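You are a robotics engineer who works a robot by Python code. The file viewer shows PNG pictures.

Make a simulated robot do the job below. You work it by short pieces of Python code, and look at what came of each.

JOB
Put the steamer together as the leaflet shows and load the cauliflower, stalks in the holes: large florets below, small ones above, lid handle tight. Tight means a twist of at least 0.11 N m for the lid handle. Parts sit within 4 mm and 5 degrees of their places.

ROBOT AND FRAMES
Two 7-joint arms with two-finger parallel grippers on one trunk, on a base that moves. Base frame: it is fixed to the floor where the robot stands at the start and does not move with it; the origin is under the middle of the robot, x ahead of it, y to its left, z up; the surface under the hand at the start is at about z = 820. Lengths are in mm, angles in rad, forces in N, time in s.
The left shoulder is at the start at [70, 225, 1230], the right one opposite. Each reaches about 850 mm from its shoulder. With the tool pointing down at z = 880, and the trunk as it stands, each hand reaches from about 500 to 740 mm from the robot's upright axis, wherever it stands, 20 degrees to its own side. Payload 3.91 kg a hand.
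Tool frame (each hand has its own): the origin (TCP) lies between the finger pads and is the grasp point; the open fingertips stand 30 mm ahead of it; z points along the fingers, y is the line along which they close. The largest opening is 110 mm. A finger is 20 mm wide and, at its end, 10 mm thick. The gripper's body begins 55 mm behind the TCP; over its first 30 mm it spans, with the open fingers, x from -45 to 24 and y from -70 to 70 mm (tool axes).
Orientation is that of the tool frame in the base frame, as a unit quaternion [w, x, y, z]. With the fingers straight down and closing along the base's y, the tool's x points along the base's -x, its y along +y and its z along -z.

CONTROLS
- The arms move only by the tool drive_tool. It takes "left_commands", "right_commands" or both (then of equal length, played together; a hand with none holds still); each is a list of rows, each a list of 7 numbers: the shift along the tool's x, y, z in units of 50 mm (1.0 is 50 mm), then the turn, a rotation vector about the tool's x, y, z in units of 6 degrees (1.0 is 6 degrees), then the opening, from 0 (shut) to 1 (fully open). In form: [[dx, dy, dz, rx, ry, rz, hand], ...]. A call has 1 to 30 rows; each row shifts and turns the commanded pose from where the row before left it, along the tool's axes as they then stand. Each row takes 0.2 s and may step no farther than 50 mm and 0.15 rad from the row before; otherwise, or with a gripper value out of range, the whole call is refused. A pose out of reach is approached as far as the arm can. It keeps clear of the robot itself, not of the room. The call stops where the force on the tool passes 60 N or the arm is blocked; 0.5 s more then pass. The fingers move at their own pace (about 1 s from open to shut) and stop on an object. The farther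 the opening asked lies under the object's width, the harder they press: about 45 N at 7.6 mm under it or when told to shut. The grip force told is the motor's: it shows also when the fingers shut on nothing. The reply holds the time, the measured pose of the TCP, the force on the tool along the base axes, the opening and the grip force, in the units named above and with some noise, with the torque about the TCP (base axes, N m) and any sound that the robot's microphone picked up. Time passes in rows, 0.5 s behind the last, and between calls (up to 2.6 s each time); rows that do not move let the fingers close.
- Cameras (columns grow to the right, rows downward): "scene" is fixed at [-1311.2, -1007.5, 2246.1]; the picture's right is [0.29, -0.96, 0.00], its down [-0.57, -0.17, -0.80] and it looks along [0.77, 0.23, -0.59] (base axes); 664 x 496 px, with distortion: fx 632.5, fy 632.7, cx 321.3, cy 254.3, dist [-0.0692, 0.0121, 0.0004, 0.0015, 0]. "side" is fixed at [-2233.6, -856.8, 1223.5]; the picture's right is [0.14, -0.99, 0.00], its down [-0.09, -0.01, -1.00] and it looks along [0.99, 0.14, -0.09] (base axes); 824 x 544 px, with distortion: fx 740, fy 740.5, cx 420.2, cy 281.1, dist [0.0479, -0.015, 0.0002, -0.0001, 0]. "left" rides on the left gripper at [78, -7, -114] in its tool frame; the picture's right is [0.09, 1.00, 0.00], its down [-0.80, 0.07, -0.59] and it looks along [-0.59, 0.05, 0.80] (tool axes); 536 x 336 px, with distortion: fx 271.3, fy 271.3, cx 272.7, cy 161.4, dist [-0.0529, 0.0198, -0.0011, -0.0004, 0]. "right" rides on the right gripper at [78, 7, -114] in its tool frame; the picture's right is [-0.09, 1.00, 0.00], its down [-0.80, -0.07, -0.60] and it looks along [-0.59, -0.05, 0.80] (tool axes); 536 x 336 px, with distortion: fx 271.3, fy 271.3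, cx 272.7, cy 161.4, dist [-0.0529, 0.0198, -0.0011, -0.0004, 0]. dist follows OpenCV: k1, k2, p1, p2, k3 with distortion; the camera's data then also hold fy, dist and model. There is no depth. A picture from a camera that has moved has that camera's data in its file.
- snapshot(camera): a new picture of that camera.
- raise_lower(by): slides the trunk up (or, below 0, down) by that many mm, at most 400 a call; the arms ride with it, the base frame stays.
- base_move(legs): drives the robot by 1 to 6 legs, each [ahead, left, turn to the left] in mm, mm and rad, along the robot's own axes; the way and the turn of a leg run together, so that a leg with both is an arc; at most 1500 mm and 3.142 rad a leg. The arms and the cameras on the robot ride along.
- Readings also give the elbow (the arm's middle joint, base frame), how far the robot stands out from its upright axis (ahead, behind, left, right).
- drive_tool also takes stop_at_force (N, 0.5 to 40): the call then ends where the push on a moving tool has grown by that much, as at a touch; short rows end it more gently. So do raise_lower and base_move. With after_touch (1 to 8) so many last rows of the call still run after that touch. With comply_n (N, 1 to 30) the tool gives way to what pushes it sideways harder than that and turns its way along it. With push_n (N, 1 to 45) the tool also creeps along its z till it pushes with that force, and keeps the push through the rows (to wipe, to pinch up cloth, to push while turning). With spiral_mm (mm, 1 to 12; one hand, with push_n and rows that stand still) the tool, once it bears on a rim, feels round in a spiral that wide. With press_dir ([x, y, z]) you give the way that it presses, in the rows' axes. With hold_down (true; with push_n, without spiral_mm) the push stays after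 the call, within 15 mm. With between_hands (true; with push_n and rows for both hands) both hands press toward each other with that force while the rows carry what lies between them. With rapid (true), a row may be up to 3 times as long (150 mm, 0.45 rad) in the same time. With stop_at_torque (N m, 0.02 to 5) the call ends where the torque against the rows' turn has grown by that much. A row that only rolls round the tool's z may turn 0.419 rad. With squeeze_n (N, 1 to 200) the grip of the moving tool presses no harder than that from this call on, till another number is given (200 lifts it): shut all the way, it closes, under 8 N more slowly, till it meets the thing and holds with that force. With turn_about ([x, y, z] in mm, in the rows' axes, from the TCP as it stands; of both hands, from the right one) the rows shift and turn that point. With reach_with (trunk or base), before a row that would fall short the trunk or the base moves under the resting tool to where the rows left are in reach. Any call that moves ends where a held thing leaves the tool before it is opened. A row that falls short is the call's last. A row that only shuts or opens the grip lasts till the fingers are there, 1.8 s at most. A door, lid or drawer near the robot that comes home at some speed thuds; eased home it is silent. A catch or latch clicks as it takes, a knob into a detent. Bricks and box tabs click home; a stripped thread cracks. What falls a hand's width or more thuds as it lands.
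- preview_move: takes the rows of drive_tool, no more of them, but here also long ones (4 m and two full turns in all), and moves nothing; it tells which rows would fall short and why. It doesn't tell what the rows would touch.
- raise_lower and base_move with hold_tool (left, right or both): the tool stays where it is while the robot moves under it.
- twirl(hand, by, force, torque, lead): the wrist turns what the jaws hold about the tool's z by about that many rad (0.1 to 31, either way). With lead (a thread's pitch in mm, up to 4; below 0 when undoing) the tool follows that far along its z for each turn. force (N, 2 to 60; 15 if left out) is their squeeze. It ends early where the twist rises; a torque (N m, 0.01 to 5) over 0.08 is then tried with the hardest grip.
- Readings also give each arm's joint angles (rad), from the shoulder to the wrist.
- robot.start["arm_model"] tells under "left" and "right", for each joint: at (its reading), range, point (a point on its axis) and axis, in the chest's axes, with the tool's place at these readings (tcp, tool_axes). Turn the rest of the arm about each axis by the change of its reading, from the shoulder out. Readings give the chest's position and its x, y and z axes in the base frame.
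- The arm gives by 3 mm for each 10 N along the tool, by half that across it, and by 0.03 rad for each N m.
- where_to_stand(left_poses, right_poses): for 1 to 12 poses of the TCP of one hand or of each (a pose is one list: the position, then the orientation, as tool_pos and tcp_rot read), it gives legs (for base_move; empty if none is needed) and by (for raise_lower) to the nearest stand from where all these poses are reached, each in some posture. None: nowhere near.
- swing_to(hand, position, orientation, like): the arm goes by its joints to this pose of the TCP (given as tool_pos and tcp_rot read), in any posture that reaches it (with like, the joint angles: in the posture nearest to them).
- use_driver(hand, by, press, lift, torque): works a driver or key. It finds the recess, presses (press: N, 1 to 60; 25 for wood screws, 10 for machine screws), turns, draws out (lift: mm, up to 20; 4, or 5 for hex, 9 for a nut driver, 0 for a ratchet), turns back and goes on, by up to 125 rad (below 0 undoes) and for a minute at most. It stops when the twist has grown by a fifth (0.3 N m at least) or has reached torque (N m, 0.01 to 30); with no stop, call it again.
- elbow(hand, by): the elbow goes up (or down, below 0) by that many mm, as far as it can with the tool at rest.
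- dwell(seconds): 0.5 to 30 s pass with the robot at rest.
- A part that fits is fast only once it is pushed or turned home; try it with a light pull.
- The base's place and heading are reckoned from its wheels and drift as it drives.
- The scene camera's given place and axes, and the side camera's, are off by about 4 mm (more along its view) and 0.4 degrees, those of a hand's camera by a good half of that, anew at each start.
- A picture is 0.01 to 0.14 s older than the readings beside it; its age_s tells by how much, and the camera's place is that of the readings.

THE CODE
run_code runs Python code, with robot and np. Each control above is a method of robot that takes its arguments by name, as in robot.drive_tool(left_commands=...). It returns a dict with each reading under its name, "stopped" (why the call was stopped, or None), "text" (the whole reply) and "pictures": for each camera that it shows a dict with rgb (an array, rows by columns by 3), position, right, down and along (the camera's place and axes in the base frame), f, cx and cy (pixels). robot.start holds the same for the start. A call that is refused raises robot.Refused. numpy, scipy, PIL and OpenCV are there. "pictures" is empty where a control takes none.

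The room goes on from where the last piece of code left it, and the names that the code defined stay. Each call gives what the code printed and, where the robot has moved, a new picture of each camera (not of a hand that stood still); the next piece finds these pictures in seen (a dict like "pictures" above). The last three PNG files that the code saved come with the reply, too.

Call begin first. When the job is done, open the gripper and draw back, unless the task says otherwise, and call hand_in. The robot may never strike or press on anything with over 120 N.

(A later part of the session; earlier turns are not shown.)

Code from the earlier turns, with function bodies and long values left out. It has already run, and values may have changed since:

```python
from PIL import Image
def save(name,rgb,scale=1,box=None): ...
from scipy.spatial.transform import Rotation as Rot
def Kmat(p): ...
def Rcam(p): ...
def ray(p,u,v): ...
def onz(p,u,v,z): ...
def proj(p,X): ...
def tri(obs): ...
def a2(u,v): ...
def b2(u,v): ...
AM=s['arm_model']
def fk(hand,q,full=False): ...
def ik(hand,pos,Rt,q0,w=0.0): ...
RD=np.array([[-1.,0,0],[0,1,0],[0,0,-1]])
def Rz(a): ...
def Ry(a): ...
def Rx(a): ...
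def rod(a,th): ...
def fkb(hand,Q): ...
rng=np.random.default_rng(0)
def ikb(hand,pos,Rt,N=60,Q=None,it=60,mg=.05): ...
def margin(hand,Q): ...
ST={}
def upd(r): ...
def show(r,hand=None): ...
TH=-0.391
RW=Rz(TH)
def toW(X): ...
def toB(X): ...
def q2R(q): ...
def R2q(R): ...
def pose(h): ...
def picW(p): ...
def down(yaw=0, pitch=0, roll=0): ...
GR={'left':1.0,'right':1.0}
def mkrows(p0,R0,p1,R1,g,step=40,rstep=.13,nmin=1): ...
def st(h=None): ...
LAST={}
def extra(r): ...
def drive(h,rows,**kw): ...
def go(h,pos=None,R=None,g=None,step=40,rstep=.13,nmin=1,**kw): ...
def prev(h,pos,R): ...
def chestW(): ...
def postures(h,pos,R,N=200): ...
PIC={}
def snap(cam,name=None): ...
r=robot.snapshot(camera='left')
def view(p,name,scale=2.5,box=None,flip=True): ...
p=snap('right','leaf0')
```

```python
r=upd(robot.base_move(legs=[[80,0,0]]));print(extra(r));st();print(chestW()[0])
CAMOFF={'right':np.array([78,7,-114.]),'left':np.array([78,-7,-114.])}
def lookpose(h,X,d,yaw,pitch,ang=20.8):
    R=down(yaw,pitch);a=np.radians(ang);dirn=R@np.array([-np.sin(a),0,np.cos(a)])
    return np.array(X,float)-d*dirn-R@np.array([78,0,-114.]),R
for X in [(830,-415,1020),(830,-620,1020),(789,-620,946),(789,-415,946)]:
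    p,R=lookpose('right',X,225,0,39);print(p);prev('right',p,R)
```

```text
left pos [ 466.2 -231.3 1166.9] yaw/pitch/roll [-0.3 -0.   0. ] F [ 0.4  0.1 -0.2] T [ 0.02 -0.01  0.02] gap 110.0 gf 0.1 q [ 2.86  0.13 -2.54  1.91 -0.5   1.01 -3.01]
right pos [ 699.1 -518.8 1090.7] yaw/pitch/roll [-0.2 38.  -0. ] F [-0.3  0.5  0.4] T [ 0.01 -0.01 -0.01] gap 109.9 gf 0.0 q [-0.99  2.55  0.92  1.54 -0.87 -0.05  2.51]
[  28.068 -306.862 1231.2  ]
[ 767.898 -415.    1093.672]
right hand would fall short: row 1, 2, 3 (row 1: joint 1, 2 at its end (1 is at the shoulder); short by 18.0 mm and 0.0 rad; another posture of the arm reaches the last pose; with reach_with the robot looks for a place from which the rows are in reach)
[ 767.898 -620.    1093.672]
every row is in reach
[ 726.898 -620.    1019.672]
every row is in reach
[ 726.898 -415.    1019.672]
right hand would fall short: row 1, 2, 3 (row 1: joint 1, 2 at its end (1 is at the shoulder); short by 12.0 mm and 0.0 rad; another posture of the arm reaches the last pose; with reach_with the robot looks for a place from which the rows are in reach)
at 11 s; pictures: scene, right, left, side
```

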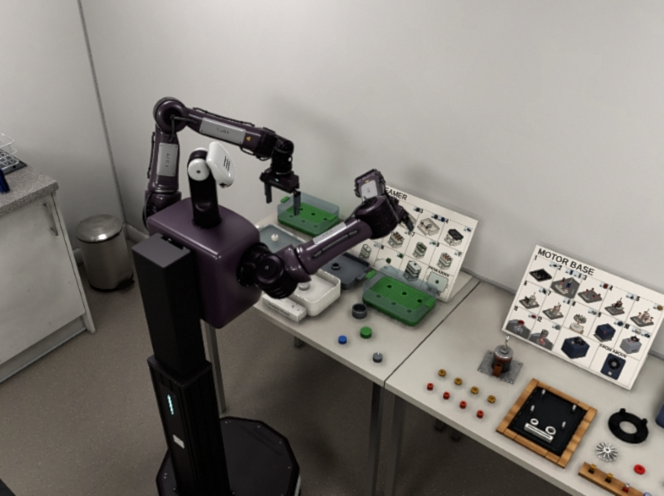

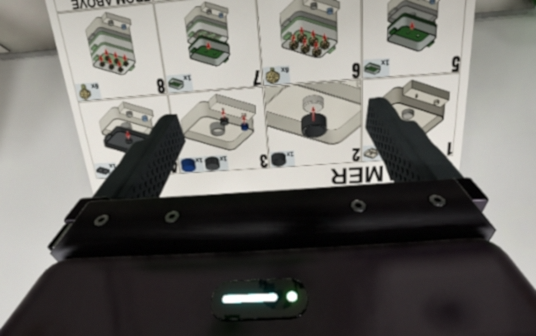

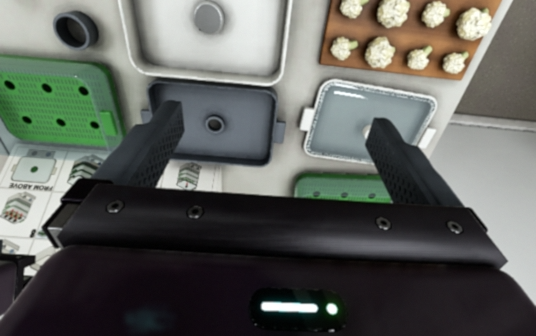

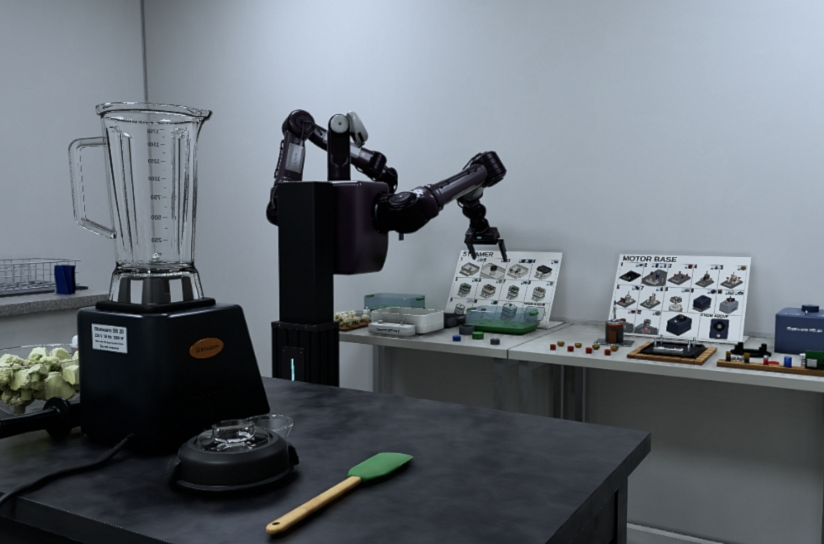

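```python
def snapavg(cam,name=None,n=3):
    ps=[snap(cam) for i in range(n)];p=ps[-1]
    p['rgb']=np.mean([q['rgb'].astype(float) for q in ps],0).round().astype(np.uint8)
    for k in('position','right','down','along'): p[k]=np.mean([q[k] for q in ps],0)
    if name: PIC[name]=p
    return p
for nm,X,d,pt in [('a',(830,-610,1020),215,39),('b',(789,-620,946),215,39),('c',(750,-620,877),230,25)]:
    p,R=lookpose('right',X,d,0,pt);go('right',p,R);st('right')
    view(snapavg('right','leaf_'+nm),nm+'.png',4,(80,0,460,200))
```

```text
>> right joints allow a turn about the tool's z of: [0.698, -5.061]
right pos [ 774.1 -609.7 1089.6] yaw/pitch/roll [-0.1 39.1 -0.1] F [-0.2  0.   0.2] T [0.   0.   0.04] gap 109.9 gf 0.1 q [-1.15  2.55  0.97  1.12 -0.8   0.1   2.2 ]
  >> right joints allow a turn about the tool's z of: [0.698, -5.411]
right pos [ 735.  -621.8 1016.8] yaw/pitch/roll [ 0.3 39.   0. ] F [-0.1 -0.4 -1.1] T [ 0.04 -0.    0.02] gap 109.9 gf 0.0 q [-1.16  2.43  0.84  1.34 -0.64 -0.01  2.26]
  >> right hand out of reach, approached as far as the arm can: row 2 (row 2: joint 1, 2 at its end (1 is at the shoulder); short by 6.0 mm and 0.035 rad) | right joints allow a turn about the tool's z of: [0.524, -5.236]
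right pos [ 706.9 -618.9  970.7] yaw/pitch/roll [-0.2 26.6  0.2] F [ 0.2 -0.  -0.1] T [ 0.01 -0.02 -0.03] gap 109.9 gf 0.0 q [-1.16  2.54  0.71  1.29 -0.68  0.18  2.35]
at 15 s; pictures: scene, right, side, a.png, b.png, c.png
```

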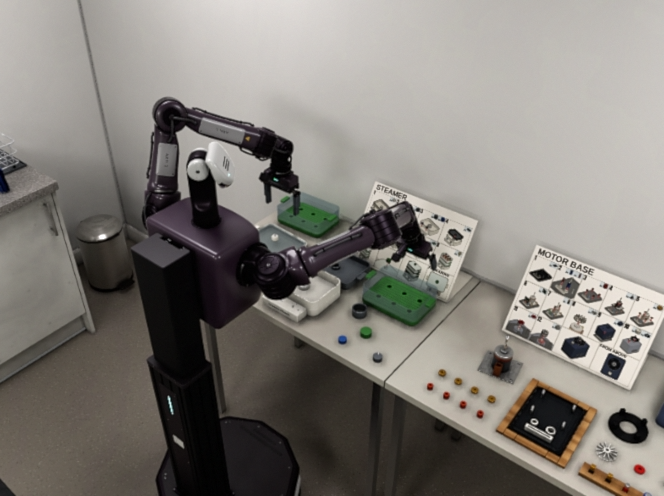

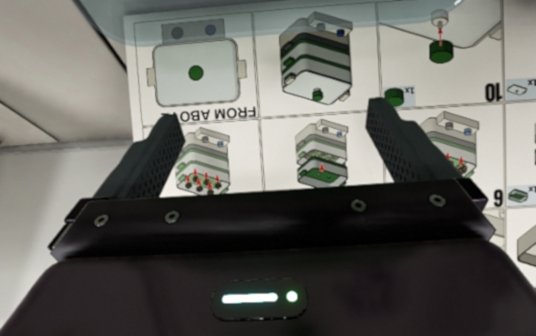

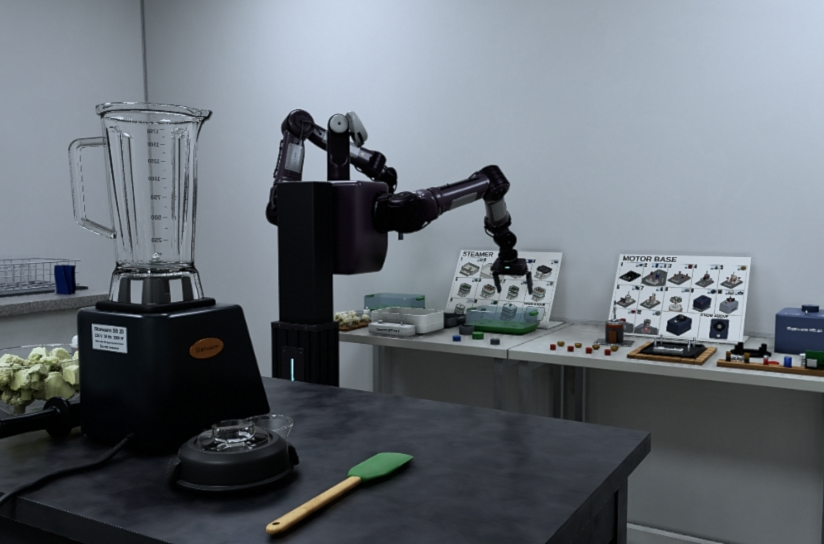

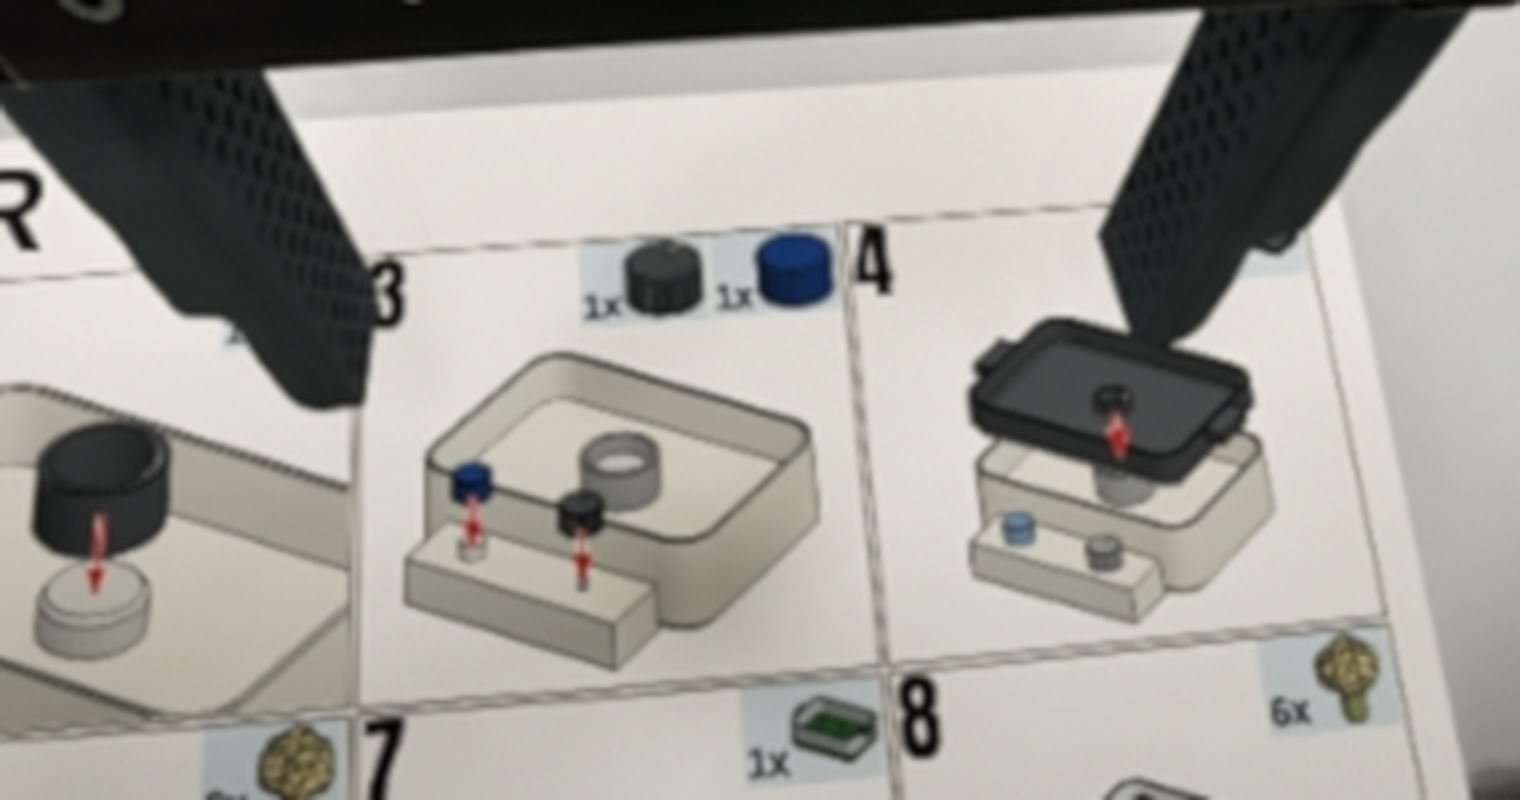

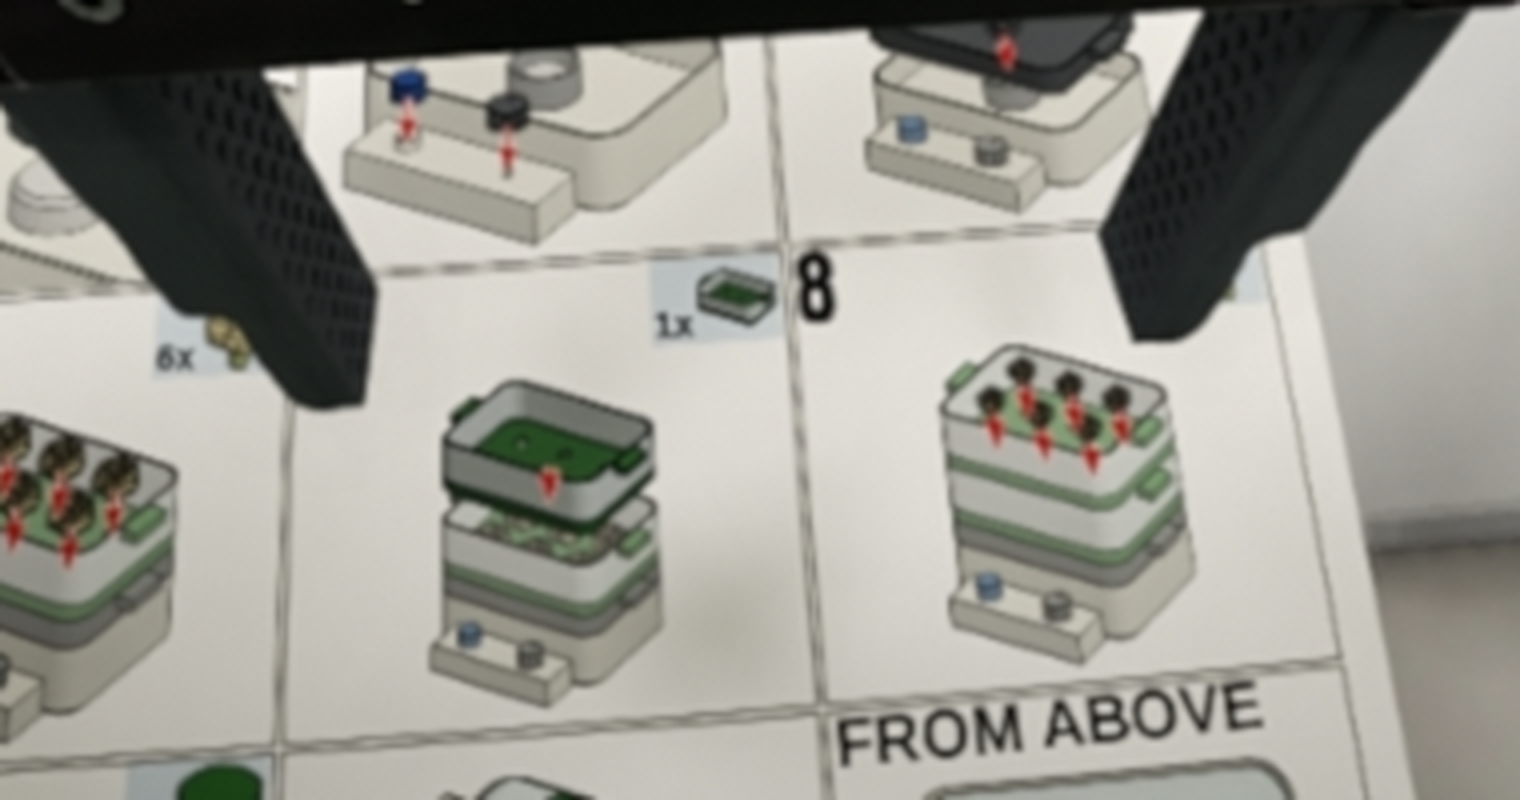

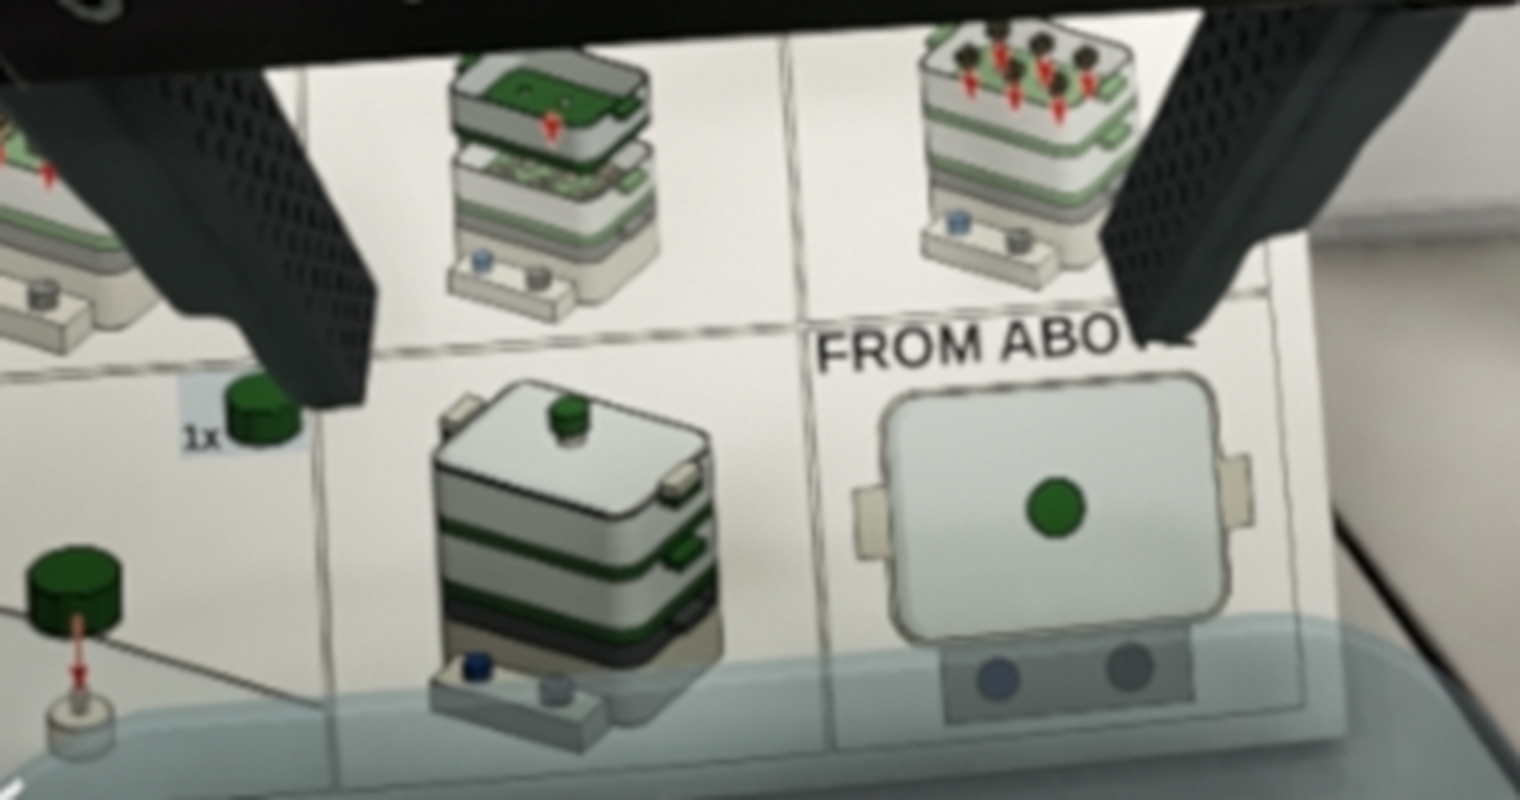

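```python
go('right',(640,-660,1080),down(0,25));st('right')
sh=postures('right',(620,-620,1090),down(0,25))
for X in [(830,-415,1020),(789,-415,946)]:
    p,R=lookpose('right',X,225,0,39);print(p);postures('right',p,R)
postures('left',(480,0,1100),down(0))
```

```text
>> right joints allow a turn about the tool's z of: [0.873, -5.411]
right pos [ 639.5 -660.1 1079.9] yaw/pitch/roll [-0.  24.7 -0. ] F [ 0.1 -0.8  0.1] T [ 0.01 -0.03  0.02] gap 109.9 gf 0.0 q [-0.79  2.34  0.66  1.54 -0.92  0.26  2.27]
   [ 2.289  0.854 -2.28   1.635 -1.062  0.157  2.314] 0.29 elbow [ 253. -749. 1358.]
   [-0.887  2.27   0.918  1.629 -1.096  0.136  2.296] 0.26 elbow [ 254. -752. 1351.]
   [ 2.41  -0.32   2.473  1.683  0.78   0.3   -2.89 ] 0.08 elbow [ 296. -451. 1435.]
   [ 1.797  0.96  -1.558  1.558 -1.405 -0.113  2.146] 0.06 elbow [ 271. -768. 1273.]
[ 767.898 -415.    1093.672]
   [ 1.935  0.215 -2.044  1.033 -0.946 -0.004  2.452] 0.52 elbow [ 370. -581. 1327.]
   [ 1.123  0.067 -0.348  1.025 -0.97  -1.312  1.236] 0.47 elbow [ 368. -548. 1117.]
   [ 0.965 -0.045 -0.242  1.176 -0.3   -1.454  0.533] 0.36 elbow [ 348. -517. 1076.]
   [ 1.6    0.272 -1.328  0.932 -1.188 -0.502  2.04 ] 0.28 elbow [ 383. -597. 1244.]
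   [ 0.952 -0.144 -0.268  1.159  0.437 -1.444 -0.147] 0.26 elbow [ 343. -486. 1074.]
   [ 1.062 -0.349 -0.064  0.987  1.068 -1.24  -0.859] 0.05 elbow [ 347. -431. 1111.]
[ 726.898 -415.    1019.672]
   [ 0.88   0.145 -0.405  1.277 -0.924 -1.296  1.273] 0.54 elbow [ 331. -570. 1055.]
   [ 1.826  0.341 -1.996  1.281 -0.909 -0.227  2.509] 0.49 elbow [ 371. -618. 1295.]
   [ 0.725  0.019 -0.311  1.384 -0.257 -1.411  0.554] 0.42 elbow [ 303. -534. 1018.]
   [ 1.35   0.392 -1.187  1.209 -1.154 -0.716  2.049] 0.31 elbow [ 368. -632. 1175.]
   [ 0.704 -0.097 -0.33   1.365  0.453 -1.398 -0.125] 0.3 elbow [ 298. -499. 1015.]
   [ 0.775 -0.339 -0.145  1.241  1.054 -1.212 -0.852] 0.06 elbow [ 303. -432. 1042.]
   [-0.479  2.352  0.535  1.887 -1.242  0.606  2.4  ] 0.21 elbow [ 215.  123. 1416.]
   [ 2.574  0.866 -2.463  1.866 -1.366  0.544  2.361] 0.1 elbow [ 222.  138. 1393.]
at 17 s; pictures: scene, right, side
```

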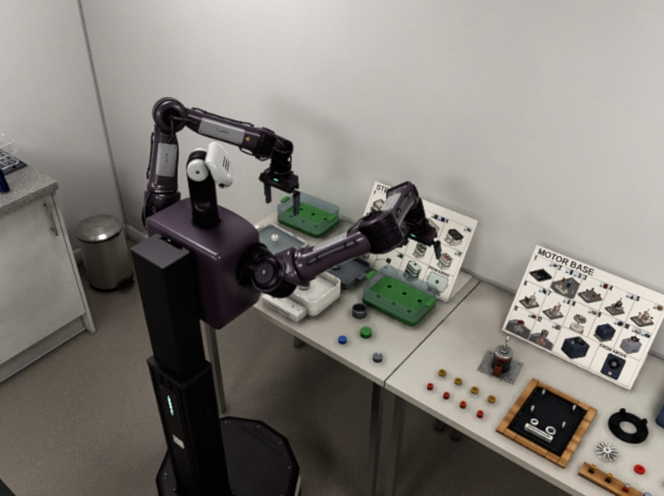

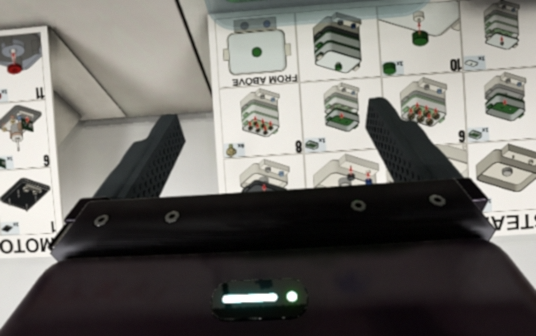

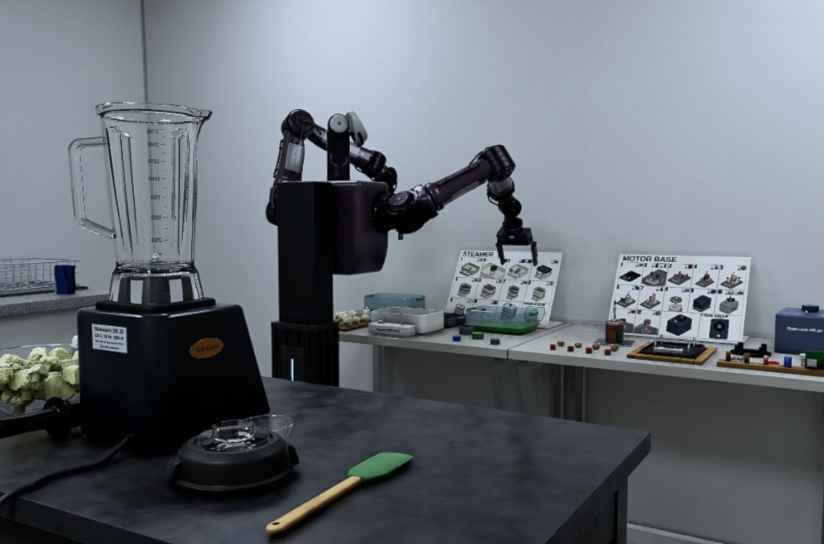

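```python
def swing(h,pos,R,like=None):
    kw={} if like is None else dict(like=[float(x) for x in like])
    r=upd(robot.swing_to(hand=h,position=[float(x) for x in toB(pos)],orientation=R2q(RW@R),**kw));LAST['r']=r
    print('  >>',extra(r));return r
go('right',(560,-690,1120),down(0,22))
try: swing('right',(560,-690,1120),down(0,22),[2.29,.85,-2.28,1.63,-1.06,.16,2.31])
except robot.Refused as e: print('refused',e)
try: swing('left',(520,0,1120),down(0,10),[2.5,.8,-2.4,1.7,-1.25,.4,2.35])
except robot.Refused as e: print('refused',e)
st()
```

```text
>> right joints allow a turn about the tool's z of: [0.873, -5.411]
  >> 
  >> 
left pos [ 520.1    0.1 1118.5] yaw/pitch/roll [-0.2  9.9 -0.1] F [ 0.6 -0.6  0.3] T [0.02 0.03 0.02] gap 110.0 gf 0.2 q [ 2.5   0.94 -2.3   1.83 -1.38  0.38  2.35]
right pos [ 559.9 -688.7 1119.6] yaw/pitch/roll [-0.1 22.   0.1] F [0.7 0.2 0.9] T [0.   0.02 0.  ] gap 109.9 gf 0.1 q [ 2.44  1.11 -2.25  1.72 -1.3   0.18  2.12]
at 32 s; pictures: scene, right, left, side
```

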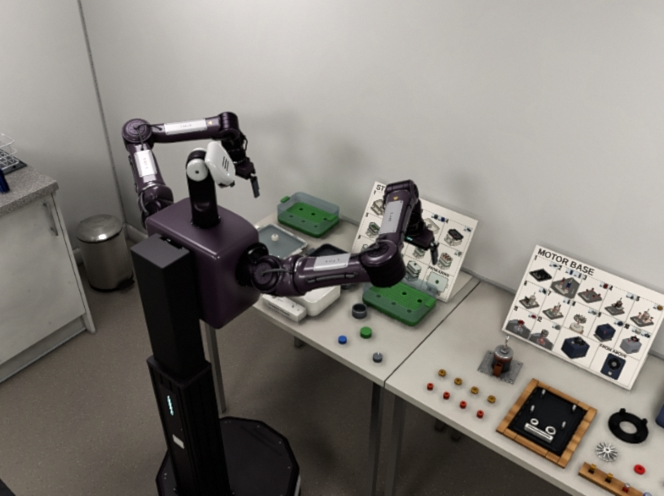

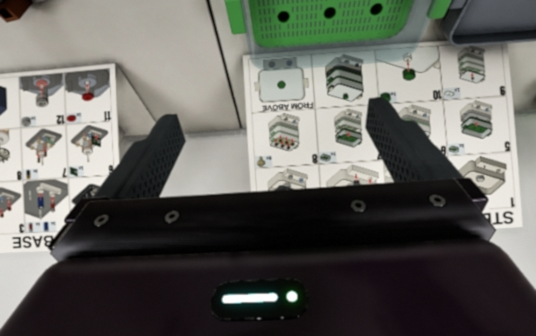

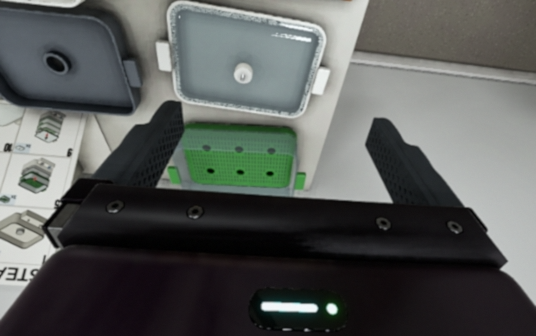

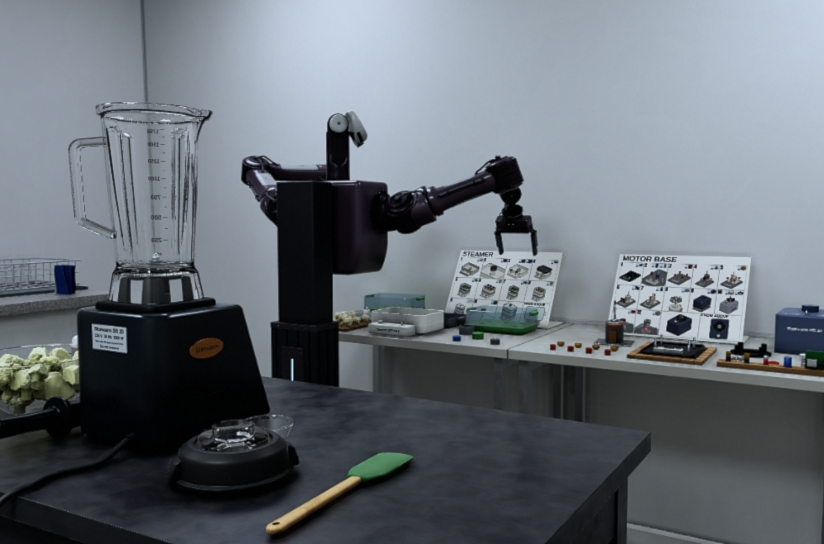

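```python
_extra=extra
def extra(r):
    return ' | '.join(l for l in _extra(r).split(' | ') if 'joints allow a turn' not in l)
go('right',(680,-450,1110),down(0,39))
for nm,X,d,pt in [('a',(830,-415,1020),225,39),('b',(789,-415,946),220,39),('c',(750,-415,877),230,25)]:
    p,R=lookpose('right',X,d,0,pt);go('right',p,R);st('right')
    view(snapavg('right','leaf2_'+nm),nm+'.png',4,(80,0,460,200))
```

```text
right pos [ 767.3 -418.2 1095.4] yaw/pitch/roll [ 0.2 39.  -0.1] F [ 0.4 -0.1  1.1] T [0.01 0.01 0.  ] gap 109.9 gf 0.1 q [ 1.96  0.23 -2.06  1.08 -0.94 -0.    2.48]
right pos [ 731.1 -414.7 1017. ] yaw/pitch/roll [ 0.2 39.  -0.1] F [-0.1 -0.   0.6] T [-0.   -0.02  0.  ] gap 109.9 gf 0.1 q [ 1.84  0.33 -2.02  1.29 -0.9  -0.22  2.53]
right pos [ 703.5 -412.6  966.4] yaw/pitch/roll [ 0.1 25.2  0. ] F [ 0.8 -0.1  0. ] T [ 0.   -0.01  0.02] gap 109.9 gf 0.1 q [ 1.76  0.27 -2.    1.16 -1.02 -0.03  2.49]
at 38 s; pictures: scene, right, side, a.png, b.png, c.png
```

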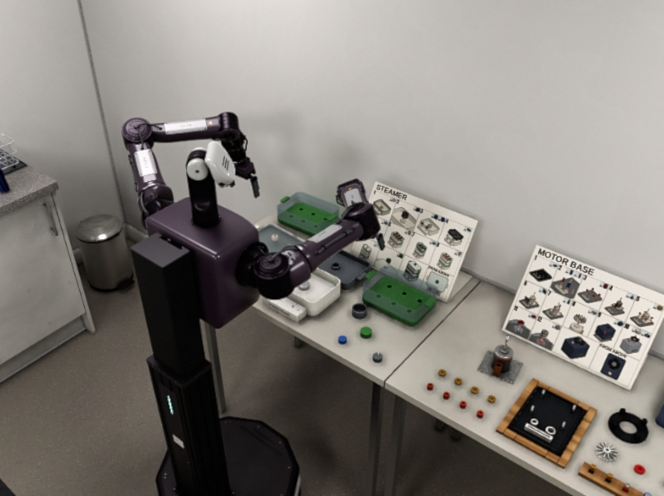

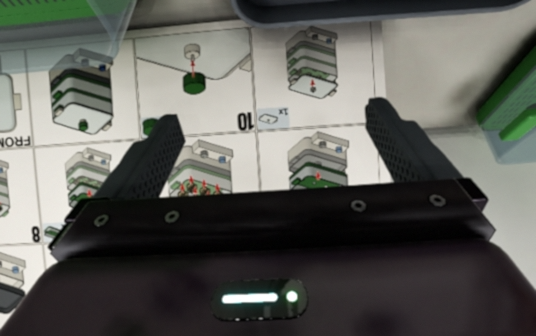

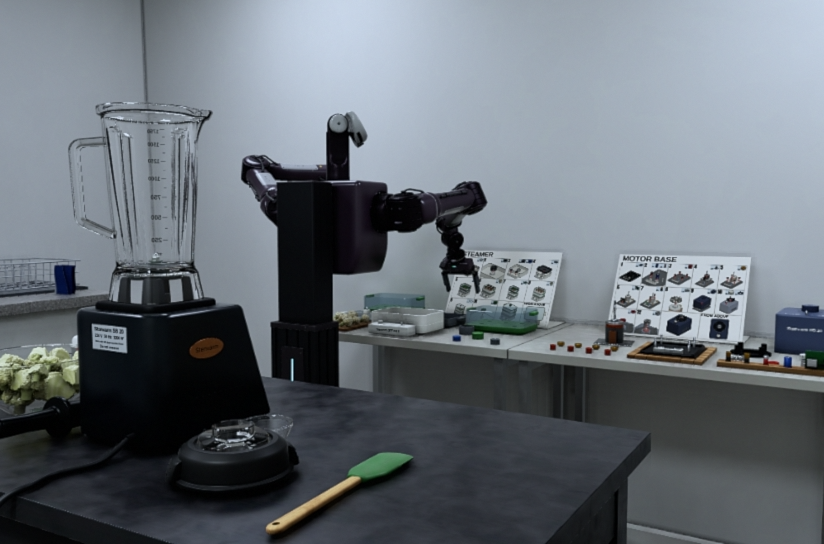

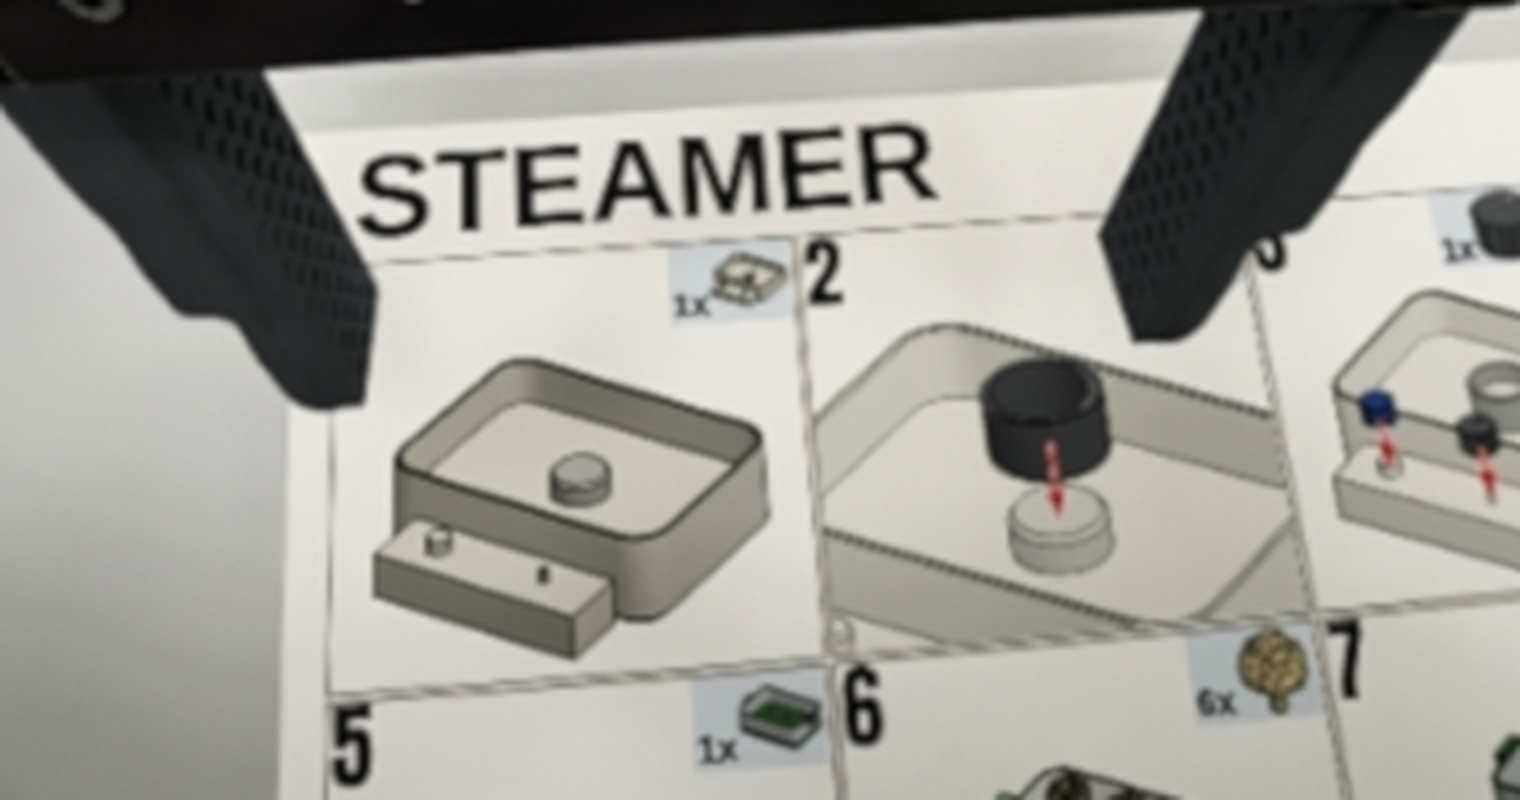

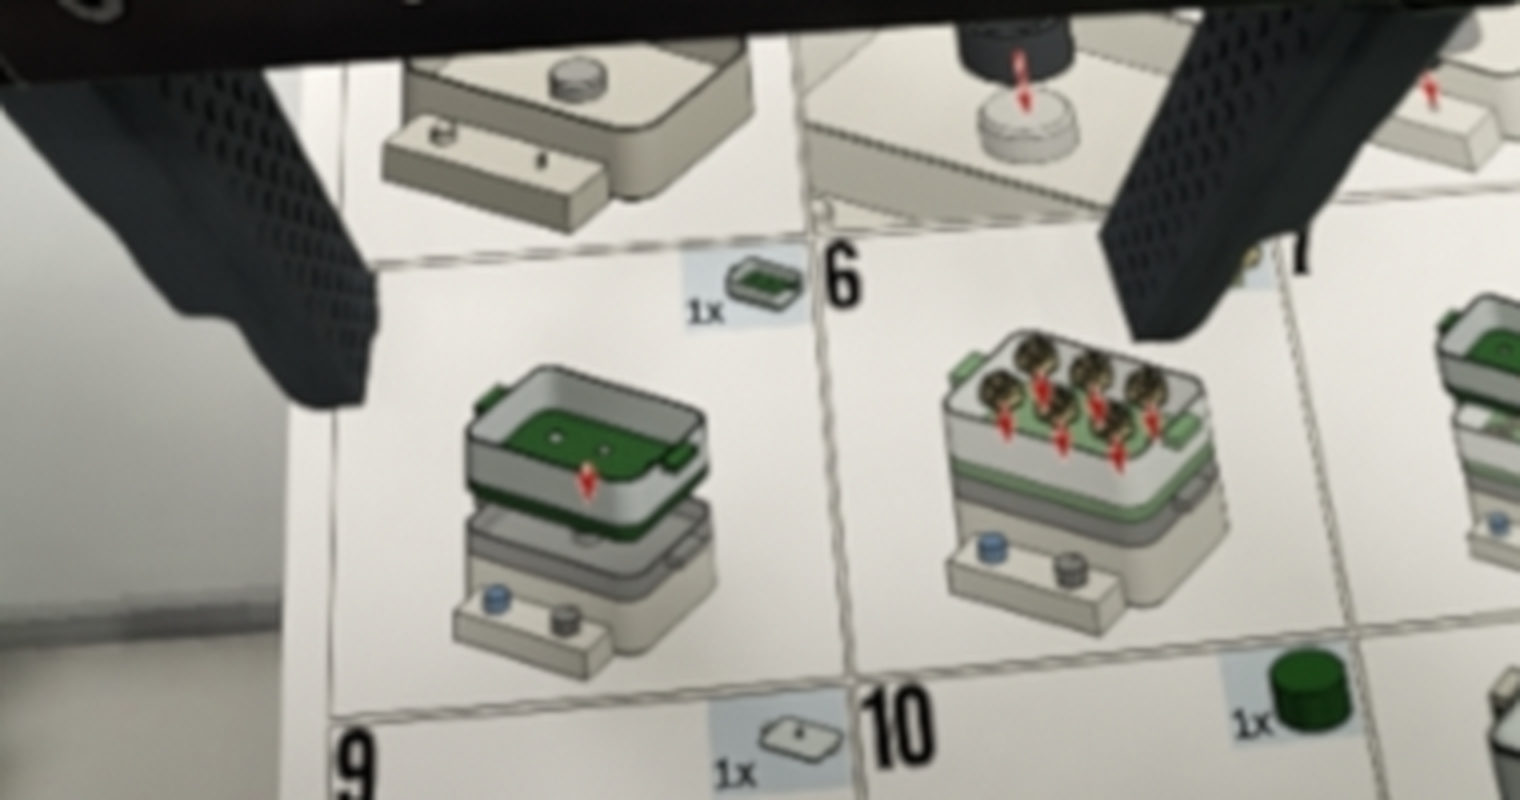

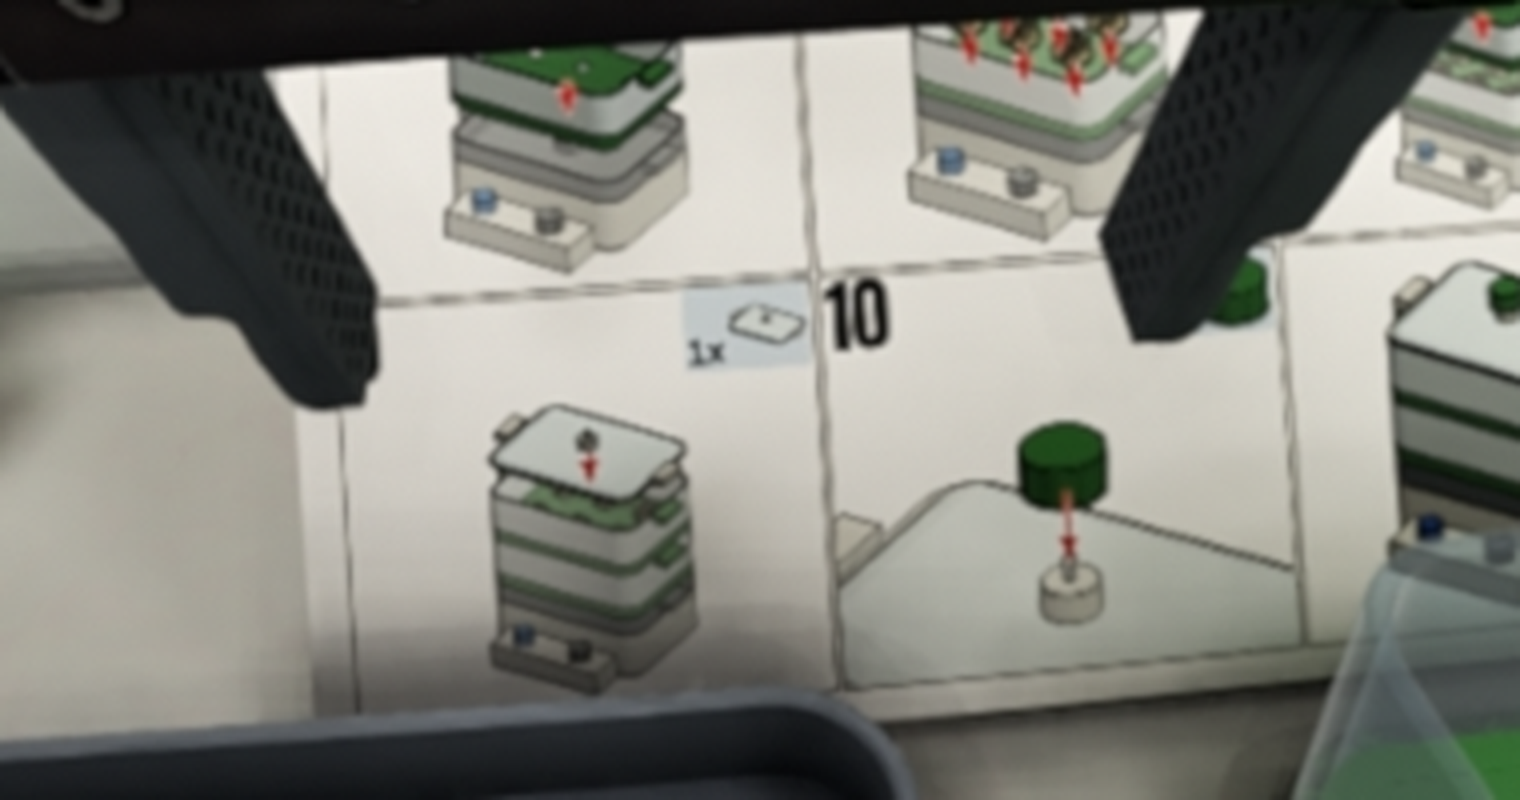

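```python
go('right',(560,-480,1080),down(0,15));st('right')
QN=np.array([1.9,.55,-2.2,1.5,-1.15,.3,2.4])
def bestm(h,rel,R,N=24):
    Q0=QN+rng.normal(0,.25,(N,7));Q0[:,6]=rng.uniform(-2.9,2.9,N)
    lo,hi=np.array(AM[h]['range']).T
    Q,P=ikb(h,np.array(rel,float),R,Q=np.clip(Q0,lo+.05,hi-.05),it=30,mg=.02)
    k=(Q[:,0]>.9)&(Q[:,2]<-1.2)
    if not k.any(): return 0.
    return margin(h,Q[k]).max()
tg={'heater':(472,-300,870),'bluesock':(365,-245,890),'shaft':(365,-345,890),'blue':(350,-563,850),'grey':(355,-696,850),'ring':(489,-528,850),'drip':(627,-317,860),'basketR':(535,-599,890)}
for cu,cv,cz in [(-50,-180,1231),(-50,-180,1130),(-80,-180,1130),(-80,-250,1130),(-50,-250,1180),(-80,-300,1150)]:
    print((cu,cv,cz),{k:round(float(bestm('right',np.array(v)-[cu,cv,cz],RD)),2) for k,v in tg.items()})
```

```text
right pos [ 564.8 -481.6 1080.8] yaw/pitch/roll [-0.4 15.  -0.1] F [-0.2 -0.3  0.2] T [0.01 0.02 0.03] gap 109.9 gf 0.2 q [ 2.17  0.63 -2.02  1.75 -1.28  0.22  2.66]
(-50, -180, 1231) {'heater': 0.32, 'bluesock': 0.07, 'shaft': 0.24, 'blue': 0.34, 'grey': 0.33, 'ring': 0.34, 'drip': 0.0, 'basketR': 0.32}
(-50, -180, 1130) {'heater': 0.29, 'bluesock': 0.03, 'shaft': 0.16, 'blue': 0.12, 'grey': 0.06, 'ring': 0.25, 'drip': 0.0, 'basketR': 0.19}
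(-80, -180, 1130) {'heater': 0.29, 'bluesock': 0.08, 'shaft': 0.21, 'blue': 0.18, 'grey': 0.1, 'ring': 0.27, 'drip': 0.0, 'basketR': 0.16}
(-80, -250, 1130) {'heater': 0.23, 'bluesock': 0.1, 'shaft': 0.11, 'blue': 0.21, 'grey': 0.15, 'ring': 0.3, 'drip': 0.0, 'basketR': 0.21}
(-50, -250, 1180) {'heater': 0.26, 'bluesock': 0.13, 'shaft': 0.08, 'blue': 0.28, 'grey': 0.21, 'ring': 0.32, 'drip': 0.0, 'basketR': 0.28}
(-80, -300, 1150) {'heater': 0.24, 'bluesock': 0.09, 'shaft': 0.07, 'blue': 0.29, 'grey': 0.21, 'ring': 0.32, 'drip': 0.0, 'basketR': 0.19}
at 41 s; pictures: scene, right, side
```

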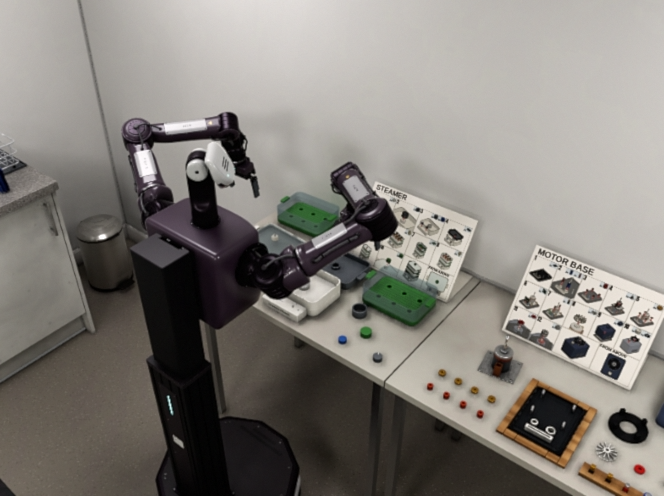

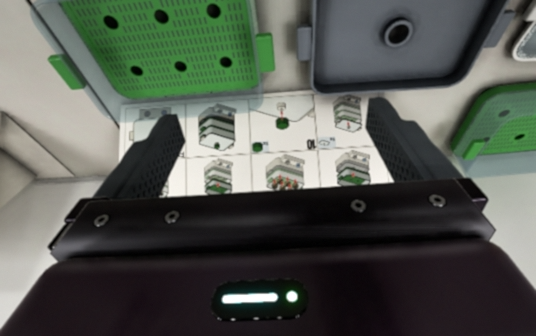

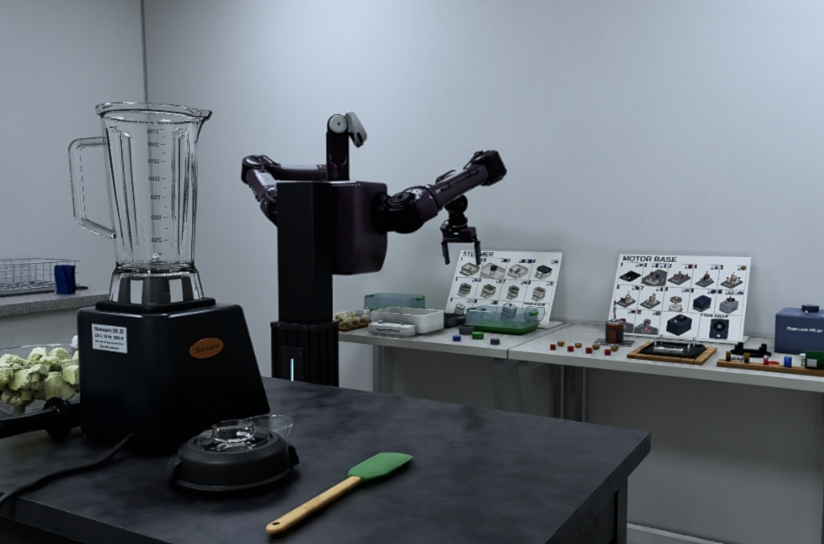

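```python
r=upd(robot.base_move(legs=[[-98,150,0]]));print(extra(r));print(chestW()[0],ST['robot x, y, heading'])
go('right',(400,-420,1040),down(0,0));st()
p=snapavg('right','o1');view(p,'a.png',3,(0,0,536,220))
```

```text
[ -67.601 -148.252 1229.8  ] [-125.0, -109.0, -0.407]
left pos [ 424.3  156.9 1120.2] yaw/pitch/roll [-0.2  9.9 -0.1] F [-0.3  0.3 -0.6] T [ 0.01  0.   -0.01] gap 110.0 gf 0.0 q [ 2.52  0.94 -2.33  1.84 -1.37  0.39  2.35]
right pos [ 400.4 -422.9 1040.2] yaw/pitch/roll [ 0.3 -0.1 -0.1] F [ 0.6 -0.2  0.9] T [-0.    0.01 -0.02] gap 109.9 gf 0.0 q [ 2.23  0.85 -2.2   1.83 -1.36  0.37  2.44]
at 44 s; pictures: scene, right, left, side, a.png
```

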